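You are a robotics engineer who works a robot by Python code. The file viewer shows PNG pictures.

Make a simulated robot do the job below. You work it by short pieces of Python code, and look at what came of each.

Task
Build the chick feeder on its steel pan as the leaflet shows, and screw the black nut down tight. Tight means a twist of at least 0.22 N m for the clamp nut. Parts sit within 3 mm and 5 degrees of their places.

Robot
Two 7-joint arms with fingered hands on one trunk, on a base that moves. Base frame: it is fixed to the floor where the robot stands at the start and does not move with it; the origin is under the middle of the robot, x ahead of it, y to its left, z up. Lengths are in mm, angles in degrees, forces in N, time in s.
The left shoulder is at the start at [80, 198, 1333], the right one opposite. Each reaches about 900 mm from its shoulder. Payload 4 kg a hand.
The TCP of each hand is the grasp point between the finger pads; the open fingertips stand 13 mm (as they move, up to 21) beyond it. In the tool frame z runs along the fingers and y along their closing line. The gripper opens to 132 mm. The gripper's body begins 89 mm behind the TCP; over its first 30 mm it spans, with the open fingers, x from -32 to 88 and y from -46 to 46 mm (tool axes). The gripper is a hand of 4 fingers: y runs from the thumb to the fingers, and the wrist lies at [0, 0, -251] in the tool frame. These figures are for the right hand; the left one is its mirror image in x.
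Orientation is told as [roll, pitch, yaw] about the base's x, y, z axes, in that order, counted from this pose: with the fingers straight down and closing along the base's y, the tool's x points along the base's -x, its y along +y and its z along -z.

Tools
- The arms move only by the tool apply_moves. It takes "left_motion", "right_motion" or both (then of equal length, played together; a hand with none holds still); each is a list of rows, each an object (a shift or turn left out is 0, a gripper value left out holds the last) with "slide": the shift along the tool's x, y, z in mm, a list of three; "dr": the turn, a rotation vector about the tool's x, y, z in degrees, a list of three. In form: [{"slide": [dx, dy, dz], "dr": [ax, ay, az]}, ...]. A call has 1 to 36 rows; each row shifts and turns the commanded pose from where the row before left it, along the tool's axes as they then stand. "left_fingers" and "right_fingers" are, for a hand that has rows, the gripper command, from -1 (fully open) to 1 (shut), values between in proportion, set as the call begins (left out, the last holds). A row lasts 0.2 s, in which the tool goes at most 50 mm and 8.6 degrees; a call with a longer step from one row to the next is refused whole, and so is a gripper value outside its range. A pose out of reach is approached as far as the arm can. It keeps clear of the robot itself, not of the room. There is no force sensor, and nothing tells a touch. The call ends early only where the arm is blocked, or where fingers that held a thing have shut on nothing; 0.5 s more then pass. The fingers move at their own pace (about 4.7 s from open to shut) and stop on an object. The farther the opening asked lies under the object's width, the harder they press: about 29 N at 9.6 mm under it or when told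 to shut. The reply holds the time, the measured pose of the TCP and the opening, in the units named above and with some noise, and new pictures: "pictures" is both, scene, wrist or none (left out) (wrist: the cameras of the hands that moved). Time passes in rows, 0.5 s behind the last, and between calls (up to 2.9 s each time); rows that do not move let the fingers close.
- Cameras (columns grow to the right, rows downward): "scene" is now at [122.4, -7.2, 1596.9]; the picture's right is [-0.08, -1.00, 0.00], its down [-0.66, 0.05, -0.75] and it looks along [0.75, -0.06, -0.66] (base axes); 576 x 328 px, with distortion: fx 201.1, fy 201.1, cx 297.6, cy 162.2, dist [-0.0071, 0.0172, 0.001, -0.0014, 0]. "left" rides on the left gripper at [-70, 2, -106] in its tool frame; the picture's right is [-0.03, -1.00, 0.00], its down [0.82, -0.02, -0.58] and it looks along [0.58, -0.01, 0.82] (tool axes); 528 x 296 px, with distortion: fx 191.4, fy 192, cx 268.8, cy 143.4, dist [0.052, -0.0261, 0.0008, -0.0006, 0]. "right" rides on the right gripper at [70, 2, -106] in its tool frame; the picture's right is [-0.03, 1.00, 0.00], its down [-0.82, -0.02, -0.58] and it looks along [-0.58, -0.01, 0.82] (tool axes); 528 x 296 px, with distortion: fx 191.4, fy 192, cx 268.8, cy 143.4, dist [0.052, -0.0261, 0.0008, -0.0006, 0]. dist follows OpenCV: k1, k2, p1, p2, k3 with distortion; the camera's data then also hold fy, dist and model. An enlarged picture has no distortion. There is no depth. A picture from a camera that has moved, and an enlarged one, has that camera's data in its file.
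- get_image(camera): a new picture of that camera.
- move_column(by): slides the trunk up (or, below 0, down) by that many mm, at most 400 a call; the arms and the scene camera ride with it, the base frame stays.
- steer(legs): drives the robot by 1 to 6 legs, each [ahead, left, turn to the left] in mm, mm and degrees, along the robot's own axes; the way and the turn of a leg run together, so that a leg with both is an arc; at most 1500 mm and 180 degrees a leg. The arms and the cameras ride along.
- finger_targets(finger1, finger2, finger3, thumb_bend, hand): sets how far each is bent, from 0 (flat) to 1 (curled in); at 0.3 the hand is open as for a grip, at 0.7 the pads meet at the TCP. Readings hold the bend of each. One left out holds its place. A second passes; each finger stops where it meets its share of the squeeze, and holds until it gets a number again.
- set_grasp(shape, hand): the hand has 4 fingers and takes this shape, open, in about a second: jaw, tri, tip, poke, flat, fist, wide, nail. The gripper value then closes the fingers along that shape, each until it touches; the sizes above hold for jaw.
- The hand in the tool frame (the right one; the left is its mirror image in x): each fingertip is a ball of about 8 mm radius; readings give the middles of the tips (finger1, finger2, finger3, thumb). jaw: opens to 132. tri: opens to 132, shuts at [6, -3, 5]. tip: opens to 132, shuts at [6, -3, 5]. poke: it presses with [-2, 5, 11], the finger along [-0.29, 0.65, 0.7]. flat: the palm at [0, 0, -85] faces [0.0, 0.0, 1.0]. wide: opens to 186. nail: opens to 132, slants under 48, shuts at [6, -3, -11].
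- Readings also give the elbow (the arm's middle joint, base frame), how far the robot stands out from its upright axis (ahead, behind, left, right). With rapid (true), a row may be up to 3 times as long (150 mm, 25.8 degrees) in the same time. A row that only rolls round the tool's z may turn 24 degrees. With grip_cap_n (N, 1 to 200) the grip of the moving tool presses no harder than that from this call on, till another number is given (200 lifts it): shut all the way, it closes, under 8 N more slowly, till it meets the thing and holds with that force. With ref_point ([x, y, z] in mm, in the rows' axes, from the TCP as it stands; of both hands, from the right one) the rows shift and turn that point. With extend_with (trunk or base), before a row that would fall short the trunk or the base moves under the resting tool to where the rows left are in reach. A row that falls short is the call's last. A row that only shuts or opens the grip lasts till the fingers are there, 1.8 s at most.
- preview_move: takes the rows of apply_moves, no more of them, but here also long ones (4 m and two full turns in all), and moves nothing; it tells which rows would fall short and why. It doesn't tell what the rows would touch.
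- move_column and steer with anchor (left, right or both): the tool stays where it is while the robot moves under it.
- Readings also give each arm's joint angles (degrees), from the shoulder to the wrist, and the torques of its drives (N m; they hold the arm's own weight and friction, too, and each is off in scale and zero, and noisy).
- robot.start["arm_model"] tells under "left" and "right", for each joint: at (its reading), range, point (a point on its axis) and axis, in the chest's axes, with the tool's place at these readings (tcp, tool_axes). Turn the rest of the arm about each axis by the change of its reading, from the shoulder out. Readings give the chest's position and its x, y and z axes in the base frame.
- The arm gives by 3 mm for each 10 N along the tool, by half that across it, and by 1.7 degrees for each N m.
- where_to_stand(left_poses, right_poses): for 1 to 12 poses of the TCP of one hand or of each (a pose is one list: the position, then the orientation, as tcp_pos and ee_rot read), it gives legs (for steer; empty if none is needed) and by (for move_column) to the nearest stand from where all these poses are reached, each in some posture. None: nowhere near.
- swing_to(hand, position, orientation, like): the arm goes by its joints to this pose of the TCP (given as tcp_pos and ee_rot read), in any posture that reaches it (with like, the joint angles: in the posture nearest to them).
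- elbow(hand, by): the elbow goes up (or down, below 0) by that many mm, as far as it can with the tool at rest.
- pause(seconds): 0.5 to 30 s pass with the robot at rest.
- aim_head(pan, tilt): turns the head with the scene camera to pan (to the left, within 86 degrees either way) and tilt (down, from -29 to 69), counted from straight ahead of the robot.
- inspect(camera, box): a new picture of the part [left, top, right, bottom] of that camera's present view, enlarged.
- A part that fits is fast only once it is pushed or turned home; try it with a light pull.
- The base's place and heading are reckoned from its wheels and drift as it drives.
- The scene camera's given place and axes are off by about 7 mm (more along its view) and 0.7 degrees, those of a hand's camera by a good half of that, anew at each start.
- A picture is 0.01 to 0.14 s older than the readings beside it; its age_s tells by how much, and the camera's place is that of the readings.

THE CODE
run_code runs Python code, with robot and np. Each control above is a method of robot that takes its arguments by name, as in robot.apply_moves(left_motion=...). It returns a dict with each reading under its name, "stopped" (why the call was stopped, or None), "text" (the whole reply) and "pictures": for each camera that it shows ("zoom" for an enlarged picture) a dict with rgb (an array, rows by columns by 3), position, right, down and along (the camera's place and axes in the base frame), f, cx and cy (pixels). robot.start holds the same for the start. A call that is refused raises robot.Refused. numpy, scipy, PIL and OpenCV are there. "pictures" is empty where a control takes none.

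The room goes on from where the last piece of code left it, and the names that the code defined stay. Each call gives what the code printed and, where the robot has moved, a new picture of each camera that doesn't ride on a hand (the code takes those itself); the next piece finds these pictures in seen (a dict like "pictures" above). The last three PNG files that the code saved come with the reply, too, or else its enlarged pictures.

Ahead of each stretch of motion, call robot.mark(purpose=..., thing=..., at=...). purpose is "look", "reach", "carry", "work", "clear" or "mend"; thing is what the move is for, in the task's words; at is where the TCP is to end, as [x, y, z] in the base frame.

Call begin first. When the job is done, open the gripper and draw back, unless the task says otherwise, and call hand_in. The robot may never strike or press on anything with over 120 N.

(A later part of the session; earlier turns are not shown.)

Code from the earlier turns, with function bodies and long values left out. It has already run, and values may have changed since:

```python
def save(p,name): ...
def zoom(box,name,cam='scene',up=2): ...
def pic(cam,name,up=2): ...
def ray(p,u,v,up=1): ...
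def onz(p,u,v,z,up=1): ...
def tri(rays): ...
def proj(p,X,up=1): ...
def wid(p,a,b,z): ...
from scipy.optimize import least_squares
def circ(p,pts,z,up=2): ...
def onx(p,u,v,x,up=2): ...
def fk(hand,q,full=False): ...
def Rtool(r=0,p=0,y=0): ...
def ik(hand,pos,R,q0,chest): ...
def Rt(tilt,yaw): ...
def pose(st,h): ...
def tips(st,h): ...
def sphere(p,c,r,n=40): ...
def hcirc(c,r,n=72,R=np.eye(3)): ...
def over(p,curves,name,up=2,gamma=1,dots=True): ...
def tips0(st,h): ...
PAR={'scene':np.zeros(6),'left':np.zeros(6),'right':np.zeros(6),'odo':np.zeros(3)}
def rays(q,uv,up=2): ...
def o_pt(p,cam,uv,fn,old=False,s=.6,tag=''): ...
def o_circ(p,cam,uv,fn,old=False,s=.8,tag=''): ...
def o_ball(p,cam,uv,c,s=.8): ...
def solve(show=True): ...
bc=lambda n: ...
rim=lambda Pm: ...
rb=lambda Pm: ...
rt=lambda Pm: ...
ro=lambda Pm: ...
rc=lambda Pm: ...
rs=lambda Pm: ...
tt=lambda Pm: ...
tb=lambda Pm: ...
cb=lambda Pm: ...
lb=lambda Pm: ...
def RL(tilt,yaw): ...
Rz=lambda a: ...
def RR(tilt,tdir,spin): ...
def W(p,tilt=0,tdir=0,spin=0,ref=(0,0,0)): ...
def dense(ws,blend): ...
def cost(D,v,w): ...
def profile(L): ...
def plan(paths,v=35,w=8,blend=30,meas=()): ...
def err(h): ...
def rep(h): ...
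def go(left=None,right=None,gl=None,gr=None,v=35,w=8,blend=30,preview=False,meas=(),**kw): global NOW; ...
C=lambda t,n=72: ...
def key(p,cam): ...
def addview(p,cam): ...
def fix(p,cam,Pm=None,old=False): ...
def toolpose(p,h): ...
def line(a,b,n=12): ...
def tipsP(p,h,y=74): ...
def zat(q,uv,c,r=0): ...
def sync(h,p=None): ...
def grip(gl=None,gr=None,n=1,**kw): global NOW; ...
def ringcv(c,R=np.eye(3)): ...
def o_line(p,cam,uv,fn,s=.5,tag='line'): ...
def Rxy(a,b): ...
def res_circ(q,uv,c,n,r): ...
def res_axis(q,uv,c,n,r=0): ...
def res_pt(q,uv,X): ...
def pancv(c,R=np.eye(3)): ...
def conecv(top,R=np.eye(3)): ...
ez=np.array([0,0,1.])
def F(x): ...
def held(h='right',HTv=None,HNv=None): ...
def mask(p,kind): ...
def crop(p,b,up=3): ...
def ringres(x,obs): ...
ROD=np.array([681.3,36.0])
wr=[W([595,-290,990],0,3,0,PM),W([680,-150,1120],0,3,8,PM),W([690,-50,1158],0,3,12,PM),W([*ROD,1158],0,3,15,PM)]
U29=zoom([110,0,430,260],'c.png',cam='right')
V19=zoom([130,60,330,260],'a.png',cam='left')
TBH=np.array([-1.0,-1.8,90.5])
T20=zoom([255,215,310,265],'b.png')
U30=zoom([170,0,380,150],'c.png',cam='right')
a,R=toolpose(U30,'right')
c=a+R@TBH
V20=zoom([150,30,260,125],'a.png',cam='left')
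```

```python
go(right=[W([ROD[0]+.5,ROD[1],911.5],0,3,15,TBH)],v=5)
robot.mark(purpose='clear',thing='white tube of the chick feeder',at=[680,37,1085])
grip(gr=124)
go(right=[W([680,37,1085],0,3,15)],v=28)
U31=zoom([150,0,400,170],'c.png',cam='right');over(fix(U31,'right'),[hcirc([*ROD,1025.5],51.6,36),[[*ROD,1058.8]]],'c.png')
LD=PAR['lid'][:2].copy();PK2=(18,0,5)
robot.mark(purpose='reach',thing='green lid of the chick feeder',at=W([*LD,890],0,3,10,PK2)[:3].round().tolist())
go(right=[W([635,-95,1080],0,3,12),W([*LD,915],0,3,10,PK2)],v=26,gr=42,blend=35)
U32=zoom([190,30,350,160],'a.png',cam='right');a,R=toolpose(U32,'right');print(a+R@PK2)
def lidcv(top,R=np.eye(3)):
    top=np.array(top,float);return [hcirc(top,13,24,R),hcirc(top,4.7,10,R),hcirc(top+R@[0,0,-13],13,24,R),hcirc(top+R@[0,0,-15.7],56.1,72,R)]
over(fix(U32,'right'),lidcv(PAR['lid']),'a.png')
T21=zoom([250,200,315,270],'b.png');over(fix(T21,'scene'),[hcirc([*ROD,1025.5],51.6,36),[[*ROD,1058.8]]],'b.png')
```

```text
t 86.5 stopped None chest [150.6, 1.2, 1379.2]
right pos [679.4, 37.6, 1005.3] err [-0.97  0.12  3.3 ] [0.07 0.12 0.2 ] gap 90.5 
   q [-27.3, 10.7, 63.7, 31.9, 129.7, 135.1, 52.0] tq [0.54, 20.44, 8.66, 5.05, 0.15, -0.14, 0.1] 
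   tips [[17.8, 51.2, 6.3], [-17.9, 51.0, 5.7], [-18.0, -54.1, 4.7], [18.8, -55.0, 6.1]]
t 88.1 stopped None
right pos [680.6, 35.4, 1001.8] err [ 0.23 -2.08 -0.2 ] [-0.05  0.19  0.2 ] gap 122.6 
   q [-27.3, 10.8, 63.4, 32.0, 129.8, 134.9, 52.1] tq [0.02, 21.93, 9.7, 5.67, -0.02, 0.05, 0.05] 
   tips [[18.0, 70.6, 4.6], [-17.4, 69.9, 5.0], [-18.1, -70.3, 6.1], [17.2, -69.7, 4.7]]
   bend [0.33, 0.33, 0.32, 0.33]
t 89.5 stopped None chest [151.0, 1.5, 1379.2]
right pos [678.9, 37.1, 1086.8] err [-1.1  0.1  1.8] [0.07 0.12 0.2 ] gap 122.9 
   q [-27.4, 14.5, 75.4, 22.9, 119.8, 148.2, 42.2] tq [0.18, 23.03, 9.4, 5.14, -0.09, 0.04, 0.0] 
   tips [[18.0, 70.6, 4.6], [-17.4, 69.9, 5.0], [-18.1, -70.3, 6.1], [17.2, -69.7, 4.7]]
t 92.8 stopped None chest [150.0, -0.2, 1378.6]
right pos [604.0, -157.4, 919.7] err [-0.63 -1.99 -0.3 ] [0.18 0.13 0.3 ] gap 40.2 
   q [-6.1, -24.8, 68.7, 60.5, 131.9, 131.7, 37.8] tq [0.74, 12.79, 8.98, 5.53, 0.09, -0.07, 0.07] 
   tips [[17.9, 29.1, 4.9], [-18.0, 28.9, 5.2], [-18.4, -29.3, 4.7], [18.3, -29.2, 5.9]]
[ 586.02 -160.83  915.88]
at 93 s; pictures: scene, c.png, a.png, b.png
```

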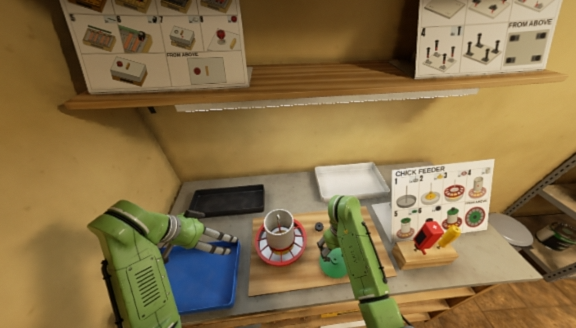

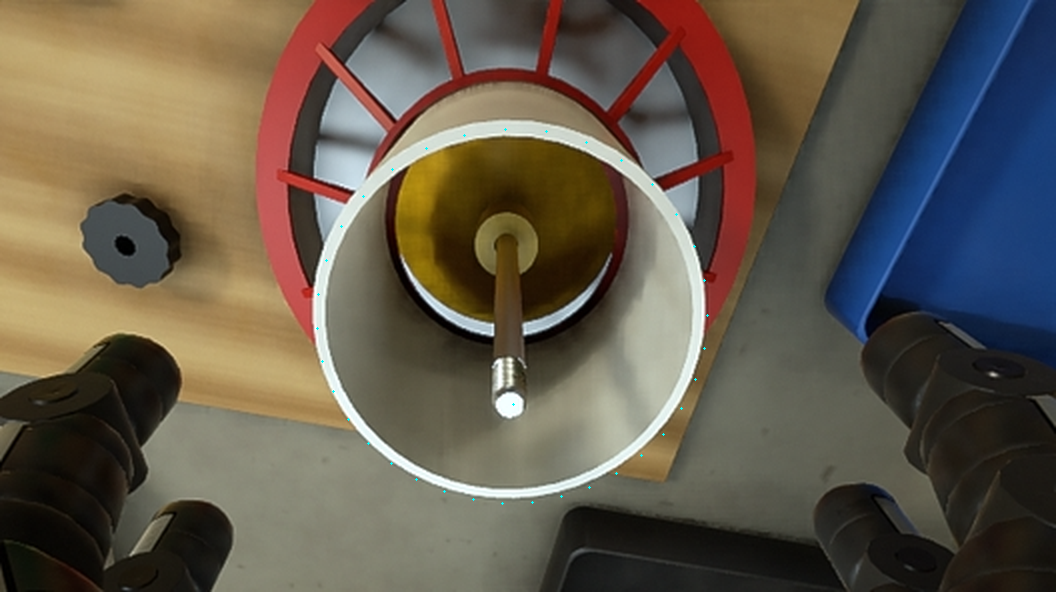

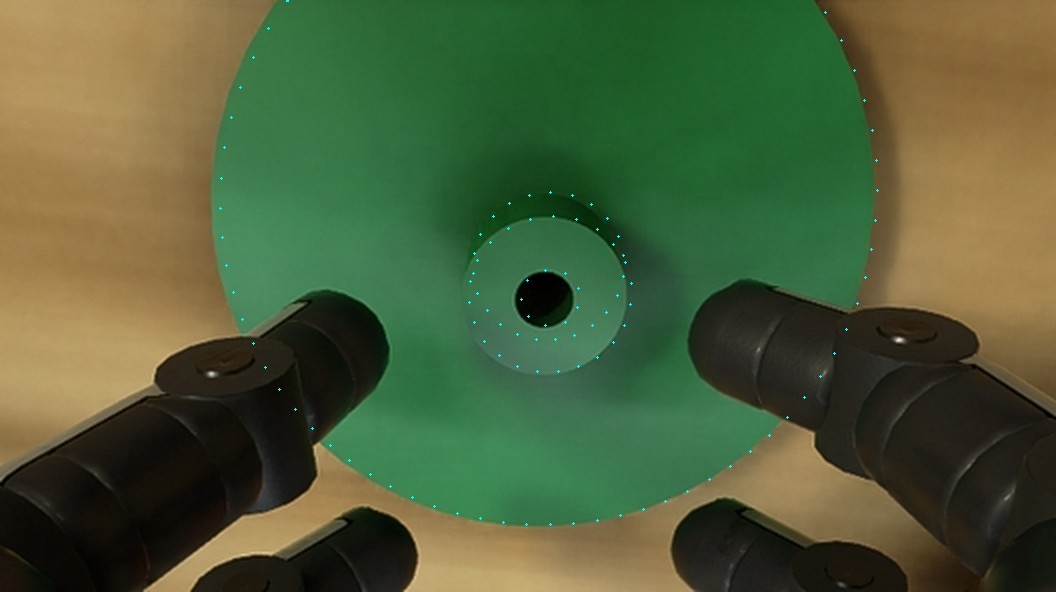

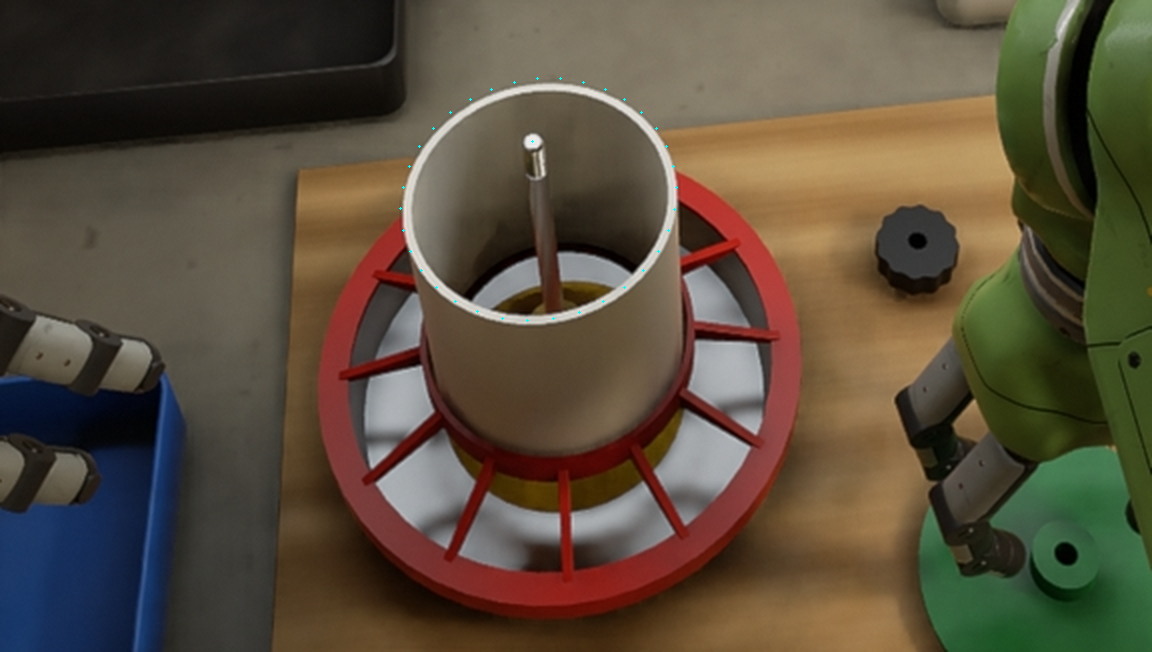

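```python
V21=zoom([150,70,260,180],'a.png',cam='left');over(fix(V21,'left'),[hcirc([*ROD,1025.5],51.6,24),[[*ROD,1058.8]]],'a.png')
T22=zoom([262,206,300,254],'b.png')
U33=zoom([400,100,528,296],'c.png',cam='right')
q=fix(U32,'right');a,R=toolpose(U32,'right')
def F(x): return np.r_[res_pt(q,(544.5,299),x),res_circ(q,[(211,195),(277,2),(875,185),(818,2),(540,526),(400,496),(700,488)],x-15.7*ez,ez,56.1),res_circ(q,[(464,295),(627,295),(545,217),(545,375)],x,ez,13)]
s=least_squares(F,PAR['lid']);print(s.x,s.fun,'in tool',R.T@(s.x-a),'to go',s.x-(a+R@PK2))
```

```text
[ 586.62 -159.47  896.06] [-0.13  0.08 -0.05  0.16 -0.09 -0.11  0.09 -0.3  -0.11  0.35 -0.12 -0.08
 -0.05  0.14] in tool [17.12  1.24 24.82] to go [  0.6    1.37 -19.83]
at 93 s; pictures: a.png, b.png, c.png
```

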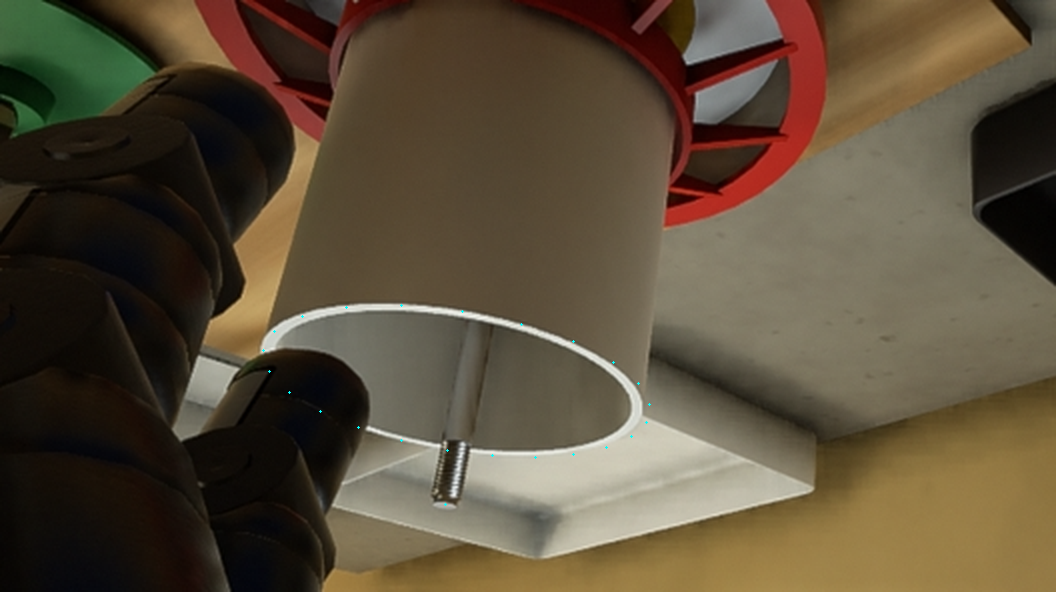

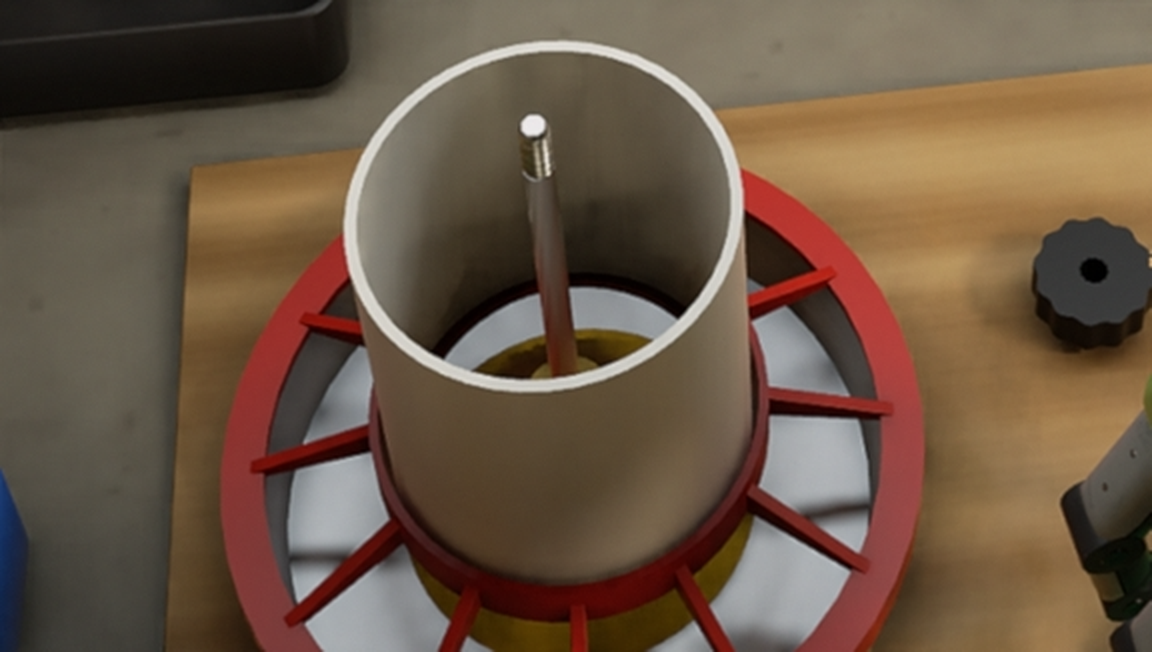

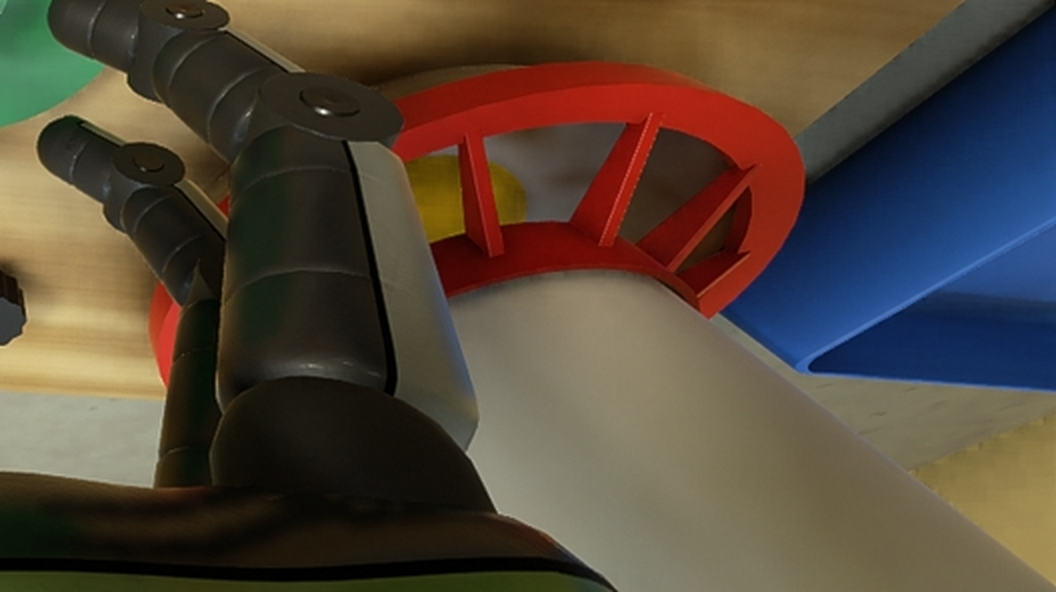

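```python
qs=fix(T22,'scene');ql=fix(V21,'left')
def F(x):
    n=Rxy(*x[3:5])[:,2]
    return np.r_[res_circ(qs,[(343,225),(555,40),(744,205),(535,393),(400,104),(680,81),(400,341),(680,338)],x[:3],n,x[5]),res_circ(ql,[(260,348),(380,303),(520,323),(643,408),(520,457),(400,443),(600,444)],x[:3],n,x[5])]
s2=least_squares(F,[*ROD,1025,0,0,51.5]);print(s2.x,s2.fun)
RT=tri([ray(qs,533.5,126,2),ray(ql,445,505,2)]);print('rod top',RT)
LT=s.x.copy()
sync('right',U32)
go(right=[W([LT[0],LT[1],891],0,3,10,PK2)],v=10,gr=36)
U34=zoom([190,30,350,160],'a.png',cam='right');a,R=toolpose(U34,'right');print(a+R@PK2);over(fix(U34,'right'),lidcv(LT),'a.png')
```

```text
[ 679.49   35.44 1025.47   -0.38   -0.04   51.13] [ 0.51  0.01  0.11  0.42  0.17 -0.65 -0.97  0.66 -0.5  -0.04  0.04  0.26
  0.32  0.58 -0.54]
rod top (array([ 681.15,   35.96, 1059.01]), [np.float64(0.1263015504841694), np.float64(0.12630155048415678)])
sync right [-0.89 -2.2   0.84] [-0.04  0.12  0.32]
t 94.1 stopped None chest [149.7, -0.2, 1378.7]
right pos [604.9, -155.6, 896.0] err [0.55 0.74 0.  ] [ 0.05 -0.3  -0.2 ] gap 35.0 
   q [-6.3, -23.3, 63.7, 61.3, 135.1, 126.7, 41.8] tq [-0.11, 11.69, 7.84, 4.95, 0.06, -0.07, 0.02] 
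   tips [[17.2, 25.2, 5.6], [-18.3, 26.0, 4.9], [-18.5, -25.8, 5.2], [18.5, -26.8, 6.6]]
[ 586.6  -159.08  891.76]
at 94 s; pictures: scene, a.png
```

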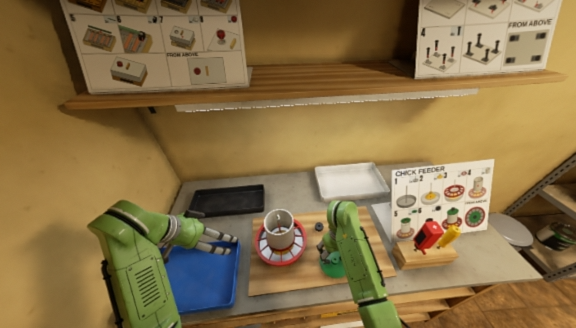

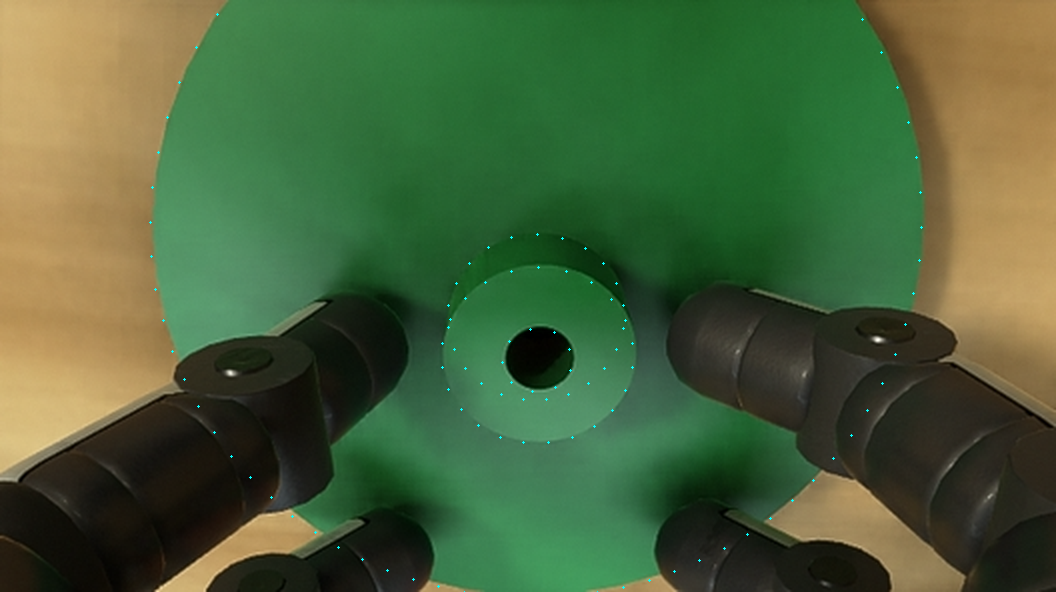

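```python
grip(gr=14,grip_cap_n=9)
U35=zoom([190,30,350,160],'a.png',cam='right');over(fix(U35,'right'),lidcv(LT),'a.png')
ROD=np.array([681.15,35.95])
robot.mark(purpose='carry',thing='green lid of the chick feeder',at=W([*ROD,1041],0,3,15,PK2)[:3].round().tolist())
go(right=[W([LT[0]+1,LT[1]+2,915],0,3,10,PK2)],v=14)
U36=zoom([180,0,360,165],'b.png',cam='right');a,R=toolpose(U36,'right');over(fix(U36,'right'),lidcv(a+R@[18,-.3,.7]),'b.png')
V22=zoom([125,50,185,100],'c.png',cam='left')
```

```text
t 95.4 stopped None
right pos [604.8, -156.0, 895.8] err [ 0.45  0.34 -0.2 ] [ 0.03 -0.2  -0.2 ] gap 20.9 
   q [-6.2, -23.3, 63.8, 61.2, 135.0, 126.8, 41.6] tq [0.09, 11.8, 8.58, 5.16, 0.03, 0.09, -0.02] 
   tips [[18.1, 18.2, 3.7], [-18.2, 8.2, 1.3], [-18.0, -7.3, 2.5], [17.6, -17.8, 4.9]]
   bend [0.64, 0.71, 0.71, 0.63]
t 96.7 stopped None chest [150.2, -0.2, 1378.6]
right pos [606.2, -152.8, 918.9] err [ 0.85  1.54 -1.1 ] [ 0.03 -0.2  -0.2 ] gap 18.7 
   q [-6.5, -24.2, 67.7, 61.1, 132.0, 131.6, 38.8] tq [0.01, 11.5, 9.06, 6.16, -0.13, 0.04, -0.01] 
   tips [[17.8, 17.8, 5.3], [-18.0, 6.8, 0.5], [-17.8, -6.7, 1.4], [19.2, -18.5, 5.5]]
at 97 s; pictures: scene, a.png, b.png, c.png
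```

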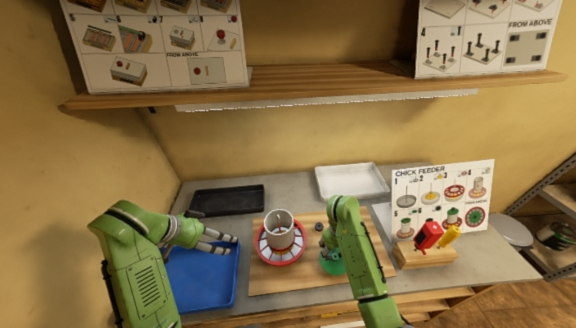

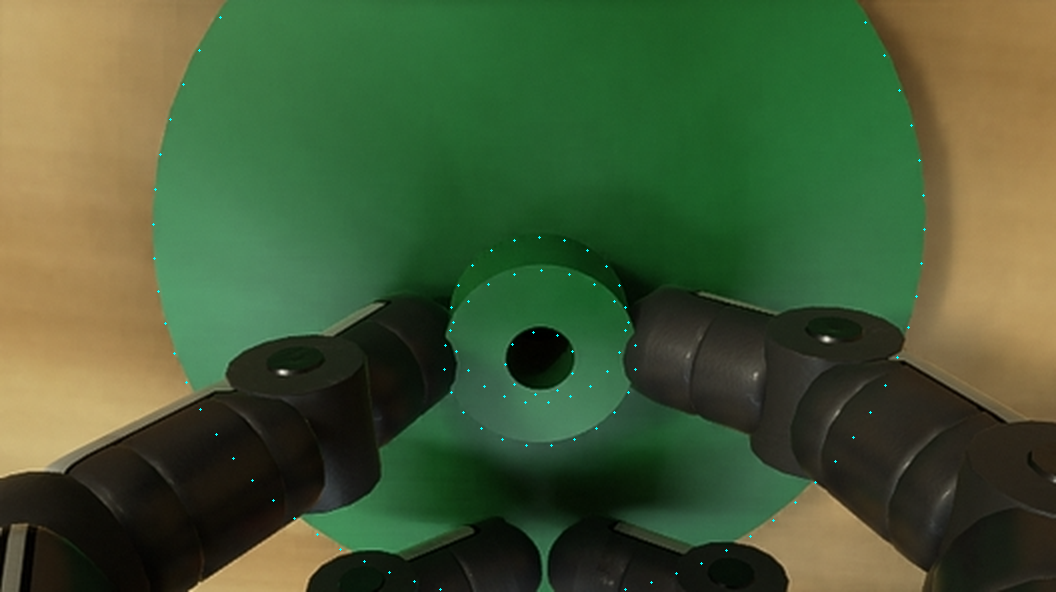

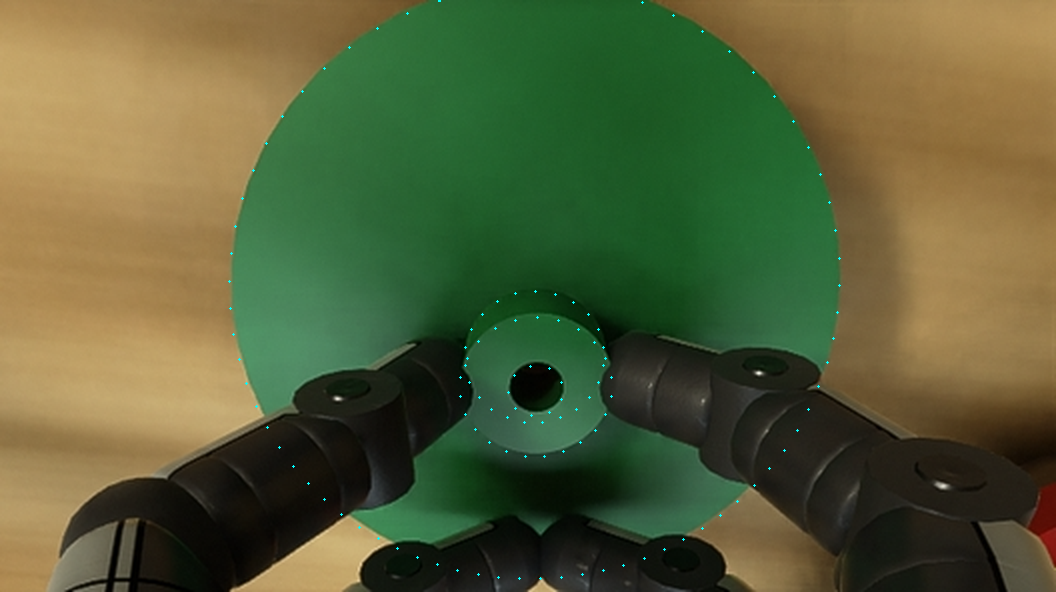

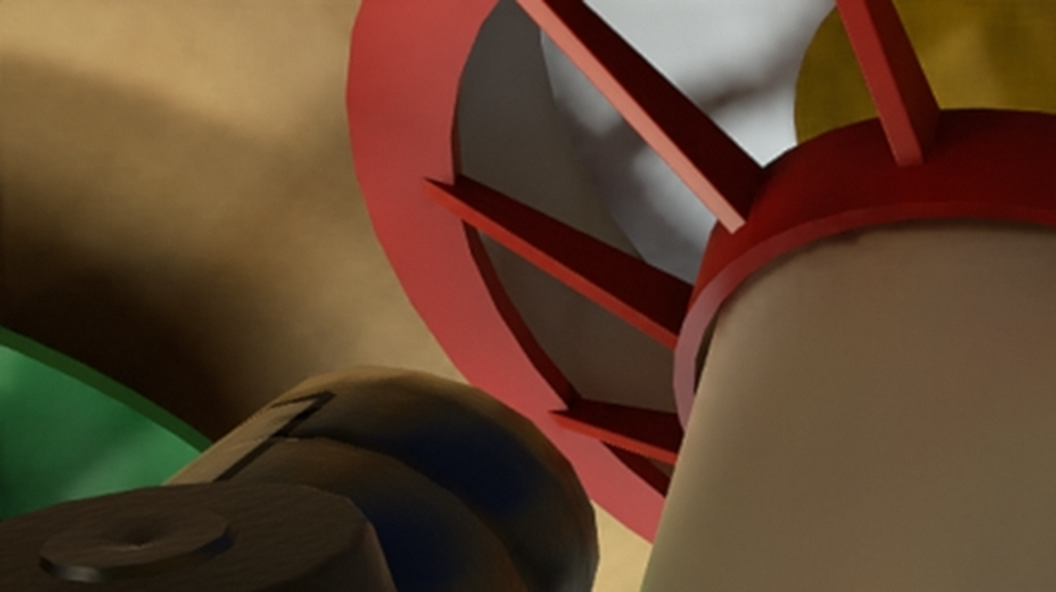

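```python
q=fix(U36,'right');a,R=toolpose(U36,'right')
def F(x): return np.r_[res_pt(q,(537,386.5),x),res_circ(q,[(231,285),(430,2),(840,265),(655,2),(320,520),(765,475),(300,95),(780,96)],x+15.7*R[:,2],R[:,2],56.1),res_circ(q,[(537,313),(537,453)],x,R[:,2],13)]
s=least_squares(F,a+R@[18,0,0]);HT=R.T@(s.x-a);print(HT,s.fun)
go(right=[W([615,-125,1050],0,3,12,HT),W([655,-45,1098],0,3,14,HT),W([*ROD,1098],0,3,15,HT)],v=26,blend=[35,25])
U37=zoom([160,0,380,165],'b.png',cam='right');a,R=toolpose(U37,'right');t_=a+R@HT;print(t_)
over(fix(U37,'right'),lidcv(t_)+ringcv(np.r_[ROD,921])[:1]+[[PAR['nut']]],'b.png')
V23=zoom([150,90,260,200],'a.png',cam='left');over(fix(V23,'left'),lidcv(t_)+[[[*ROD,1059]]],'a.png')
T23=zoom([258,194,306,254],'c.png');over(fix(T23,'scene'),lidcv(t_)+ringcv(np.r_[ROD,921])[:1],'c.png')
```

```text
[18.54 -0.66 -0.78] [ 0.32  1.05  0.25 -1.09 -0.42 -0.18  0.17  3.03 -0.35 -0.8   0.21  0.68
 -0.97]
t 100.0 stopped None chest [151.5, 1.0, 1384.0]
right pos [701.8, 41.7, 1097.6] err [2.91 0.31 0.38] [ 0.05  0.22 -0.2 ] gap 18.5 
   q [-26.8, 22.2, 68.2, 22.2, 120.3, 147.6, 42.4] tq [0.31, 23.74, 9.88, 5.64, 0.15, -0.02, 0.11] 
   tips [[17.8, 17.8, 5.3], [-18.0, 6.8, 0.5], [-17.8, -6.7, 1.4], [19.2, -18.5, 5.5]]
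[ 682.79   39.28 1097.99]
at 100 s; pictures: scene, b.png, a.png, c.png
```

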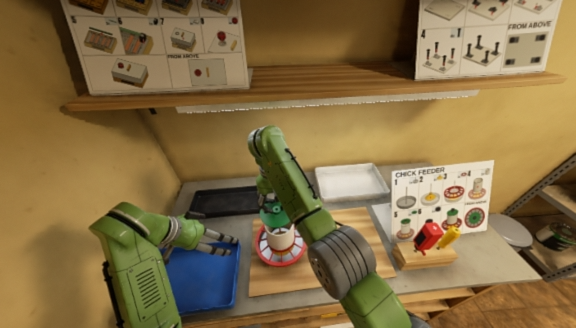

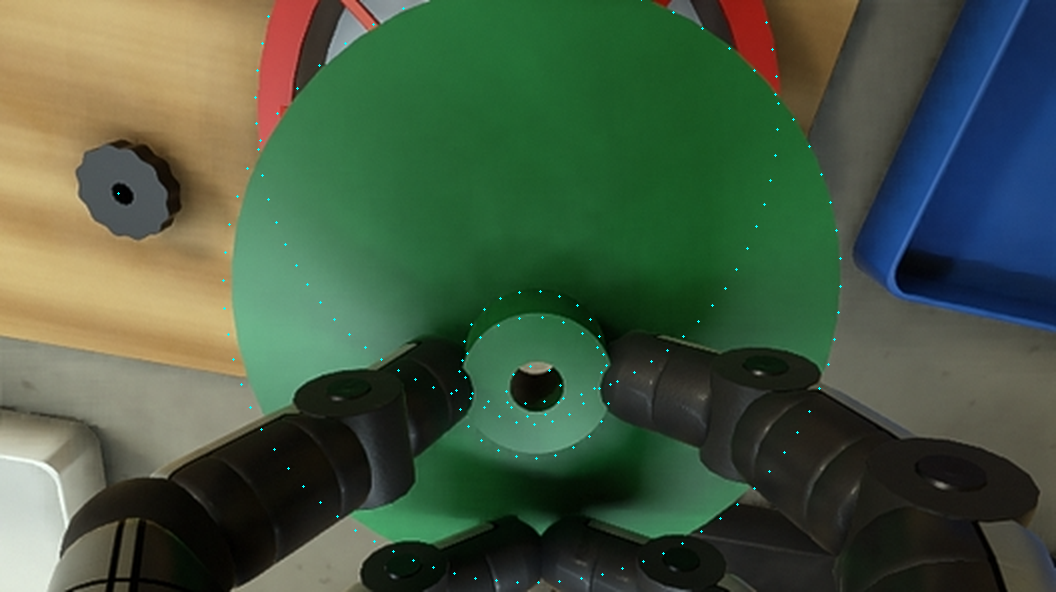

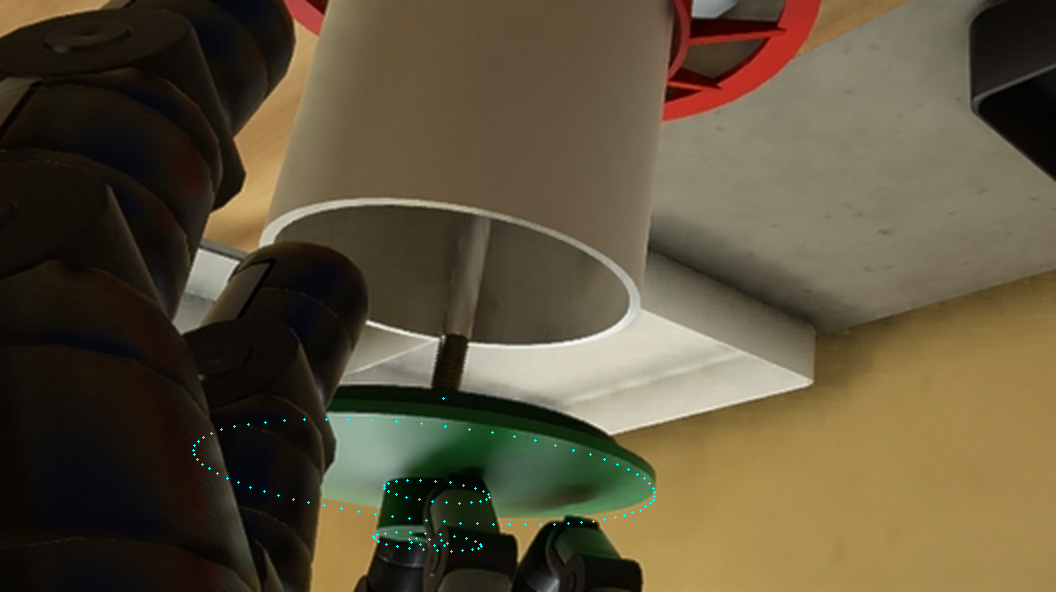

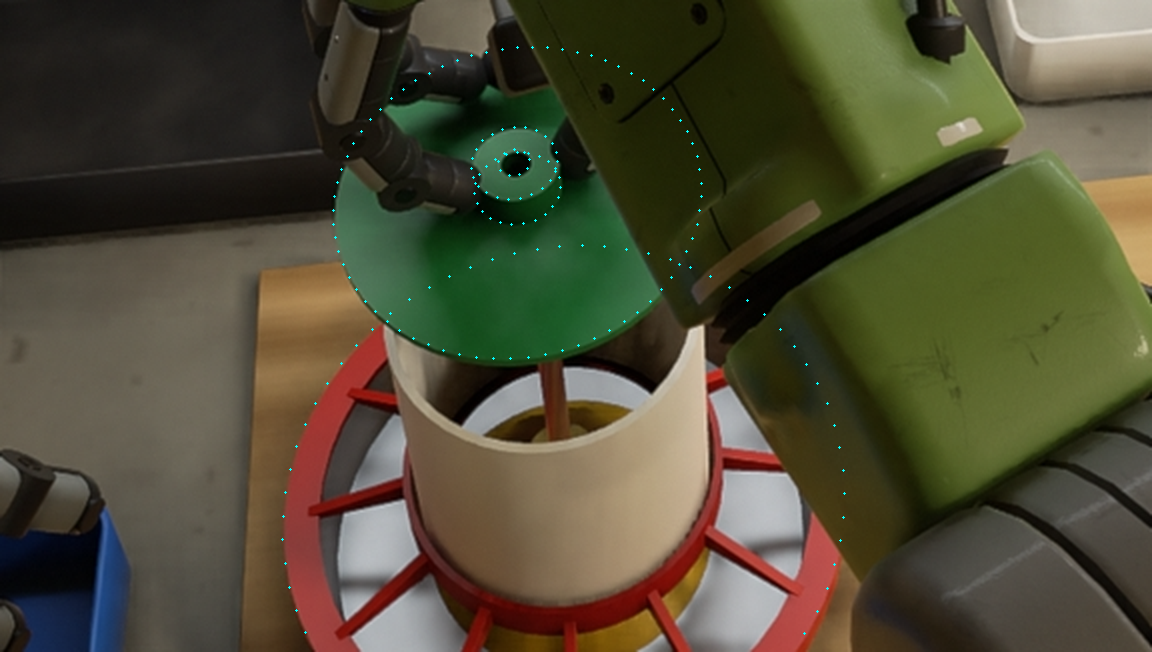

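```python
qs=fix(T23,'scene');ql=fix(V23,'left')
def F(x):
    n=Rxy(*x[3:5])[:,2];c=x[:3]
    return np.r_[2*res_pt(qs,(515.5,164),c),res_circ(qs,[(335,225),(375,312),(500,359),(620,325)],c-15.7*n,n,56.1),res_circ(ql,[(400,412),(520,423),(655,485),(520,517)],c-15.7*n,n,56.1),res_circ(ql,[(374,530)],c,n,13)]
s=least_squares(F,[*t_,0,0]);print(s.x,s.fun)
print('rod check',res_axis(ql,[(448,385),(476,230)],np.r_[ROD,1000],ez),res_axis(qs,[(551,370),(557,430)],np.r_[ROD,1000],ez))
hole=s.x[:3]-16*Rxy(*s.x[3:])[:,2];OFF=ROD-hole[:2];DZ=1098-s.x[2];print(OFF,DZ)
go(right=[W([*(ROD+OFF),1081+DZ],0,3,15,HT)],v=8)
T24=zoom([262,200,298,236],'c.png');over(fix(T24,'scene'),lidcv([*ROD,1081]),'c.png')
V24=zoom([160,105,250,180],'a.png',cam='left');over(fix(V24,'left'),lidcv([*ROD,1081])+[line([*ROD,1000],[*ROD,1040],5)],'a.png')
print(held()[0])
```

```text
[ 683.48   39.19 1095.95   -1.63    1.49] [-0.15 -0.45 -0.14  0.56  0.05  0.01  0.1   0.17  0.34  0.08 -0.21  0.77]
rod check [0.6  0.12] [-0.11  0.36]
[-1.92 -2.78] 2.054604227294476
t 101.1 stopped None chest [151.4, 0.8, 1384.0]
right pos [697.8, 39.1, 1081.7] err [ 0.83  0.49 -0.57] [ 0.17  0.15 -0.2 ] gap 18.5 
   q [-26.5, 19.7, 67.4, 25.0, 121.7, 146.1, 43.4] tq [0.41, 23.69, 10.28, 5.91, 0.07, -0.03, 0.05] 
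   tips [[17.8, 17.8, 5.3], [-18.0, 6.8, 0.5], [-17.8, -6.7, 1.4], [19.2, -18.5, 5.5]]
[ 679.8    33.98 1083.85]
at 101 s; pictures: scene, c.png, a.png
```

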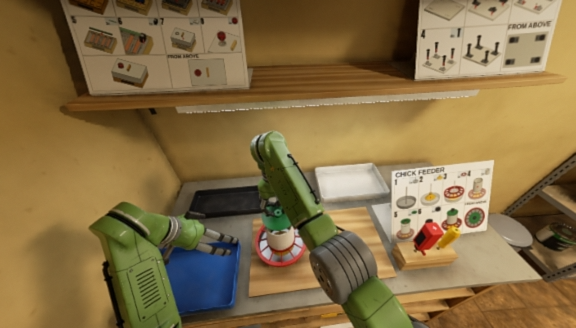

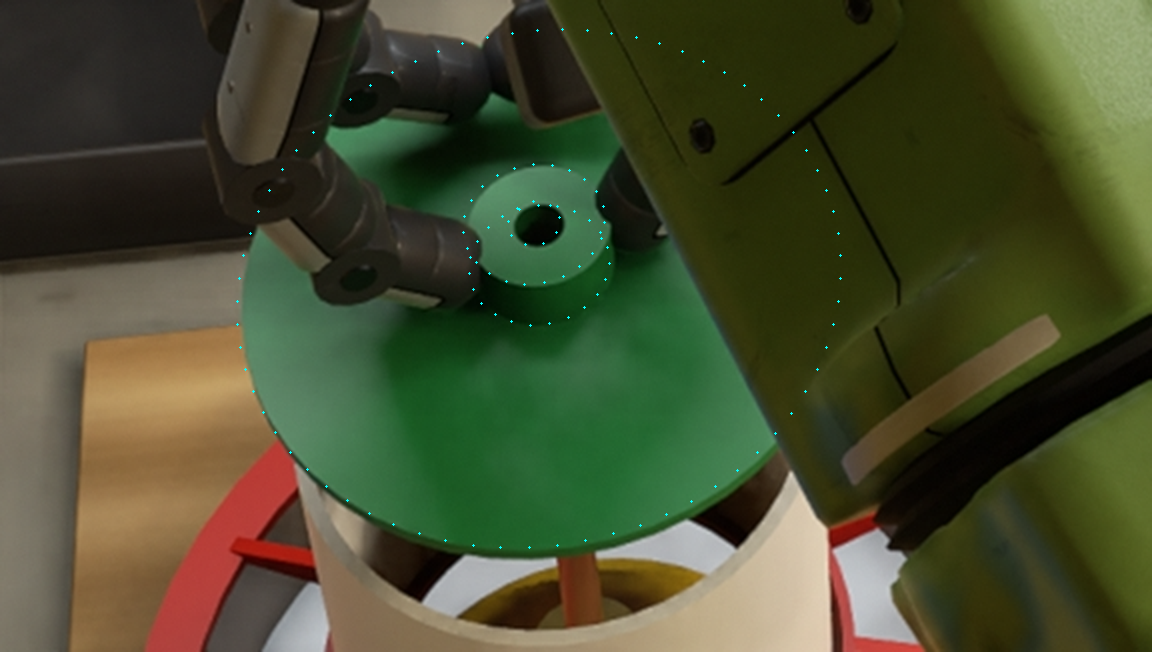

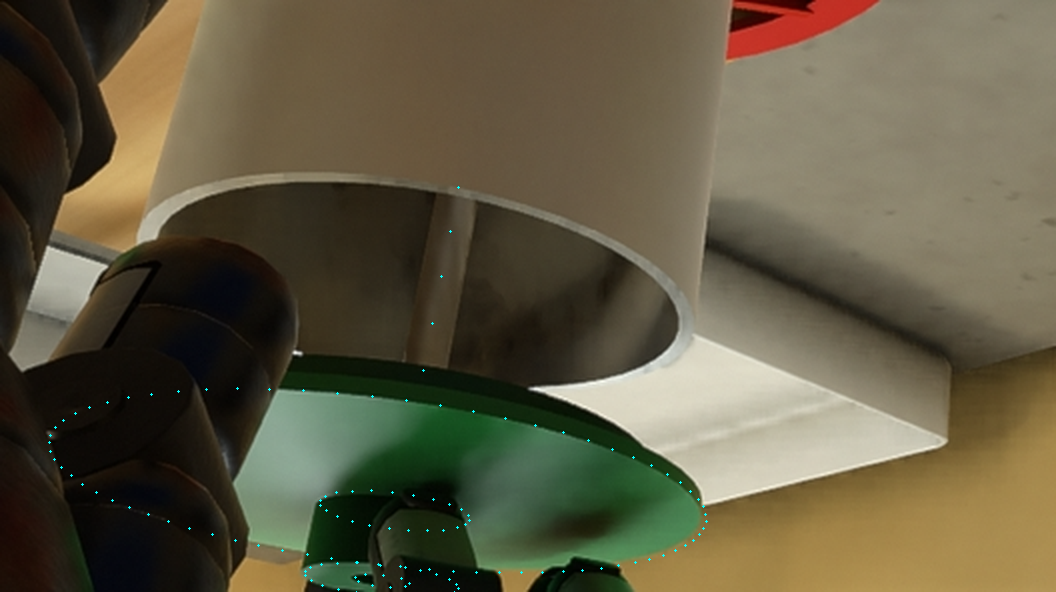

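```python
OFF=OFF+[0.2,0.7]
go(right=[W([*(ROD+OFF),1068+DZ],0,3,15,HT)],v=4)
T24=zoom([262,200,298,236],'c.png');over(fix(T24,'scene'),lidcv([*ROD,1068]),'c.png')
V24=zoom([160,105,250,180],'a.png',cam='left');over(fix(V24,'left'),lidcv([*ROD,1068])+[line([*ROD,1000],[*ROD,1040],5)],'a.png')
U38=zoom([180,0,360,165],'b.png',cam='right')
```

```text
t 102.7 stopped None chest [151.4, 0.8, 1384.0]
right pos [698.4, 39.9, 1069.2] err [ 1.23  0.59 -0.07] [ 0.17  0.15 -0.2 ] gap 18.5 
   q [-26.6, 19.1, 65.3, 26.8, 123.0, 144.4, 44.7] tq [-0.15, 24.77, 9.85, 6.15, 0.14, -0.03, 0.1] 
   tips [[17.8, 17.8, 5.3], [-18.0, 6.8, 0.5], [-17.8, -6.7, 1.4], [19.2, -18.5, 5.5]]
at 103 s; pictures: scene, c.png, a.png, b.png
```

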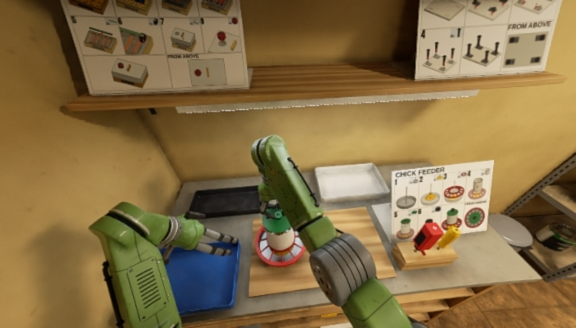

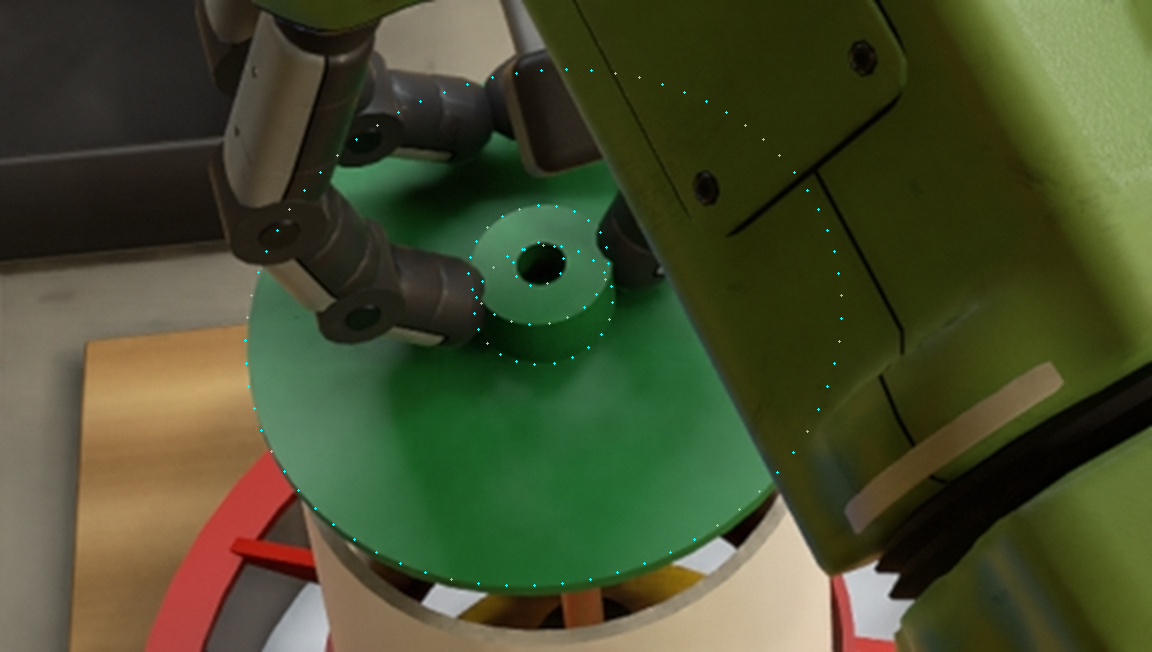

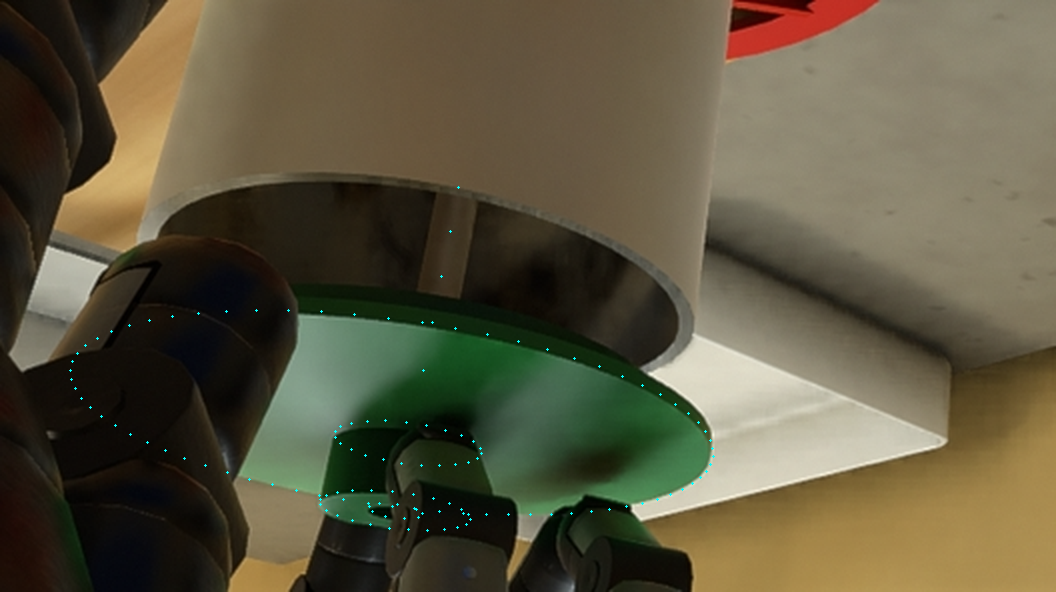

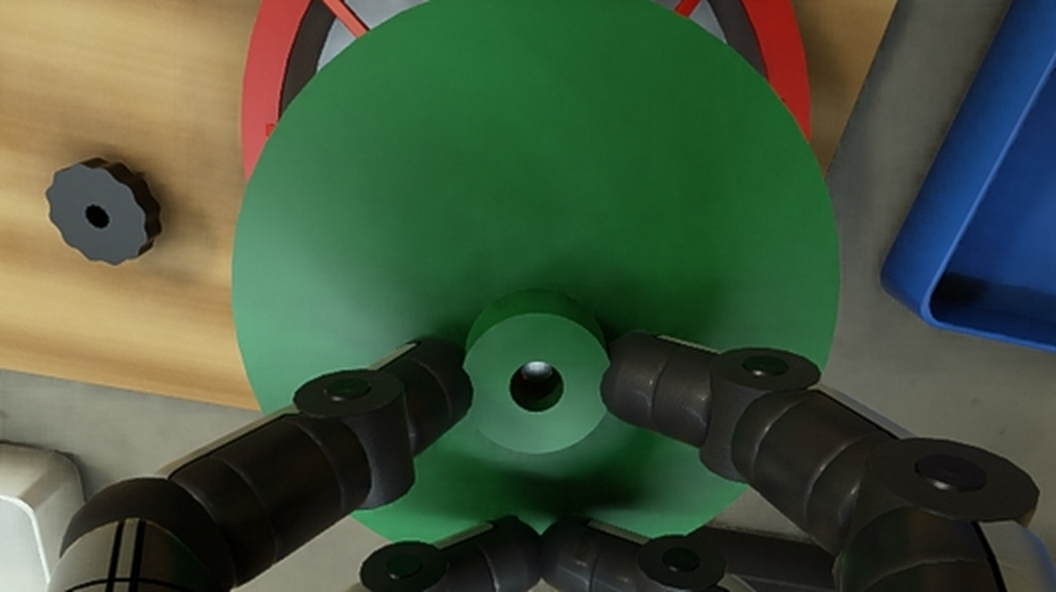

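```python
OFF2=OFF+[-0.8,-0.2]
go(right=[W([*(ROD+OFF2),1056+DZ],0,3,15,HT),W([*(ROD+OFF2),1043+DZ],0,3,15,HT)],v=5,blend=3)
T24=zoom([262,205,298,241],'c.png');over(fix(T24,'scene'),lidcv([*ROD,1043.7]),'c.png')
V24=zoom([160,105,250,180],'a.png',cam='left');over(fix(V24,'left'),lidcv([*ROD,1043.7]),'a.png')
U38=zoom([180,0,360,165],'b.png',cam='right')
```

```text
t 104.4 stopped None chest [151.5, 0.6, 1384.0]
right pos [696.8, 39.3, 1044.9] err [0.43 0.19 0.63] [ 0.17  0.15 -0.2 ] gap 19.1 
   q [-26.7, 17.9, 61.5, 30.1, 125.5, 141.1, 47.4] tq [0.39, 23.14, 9.24, 5.0, 0.19, 0.01, 0.02] 
   tips [[17.8, 17.8, 5.3], [-18.0, 6.8, 0.5], [-17.8, -6.7, 1.4], [19.2, -18.5, 5.5]]
at 104 s; pictures: scene, c.png, a.png, b.png
```

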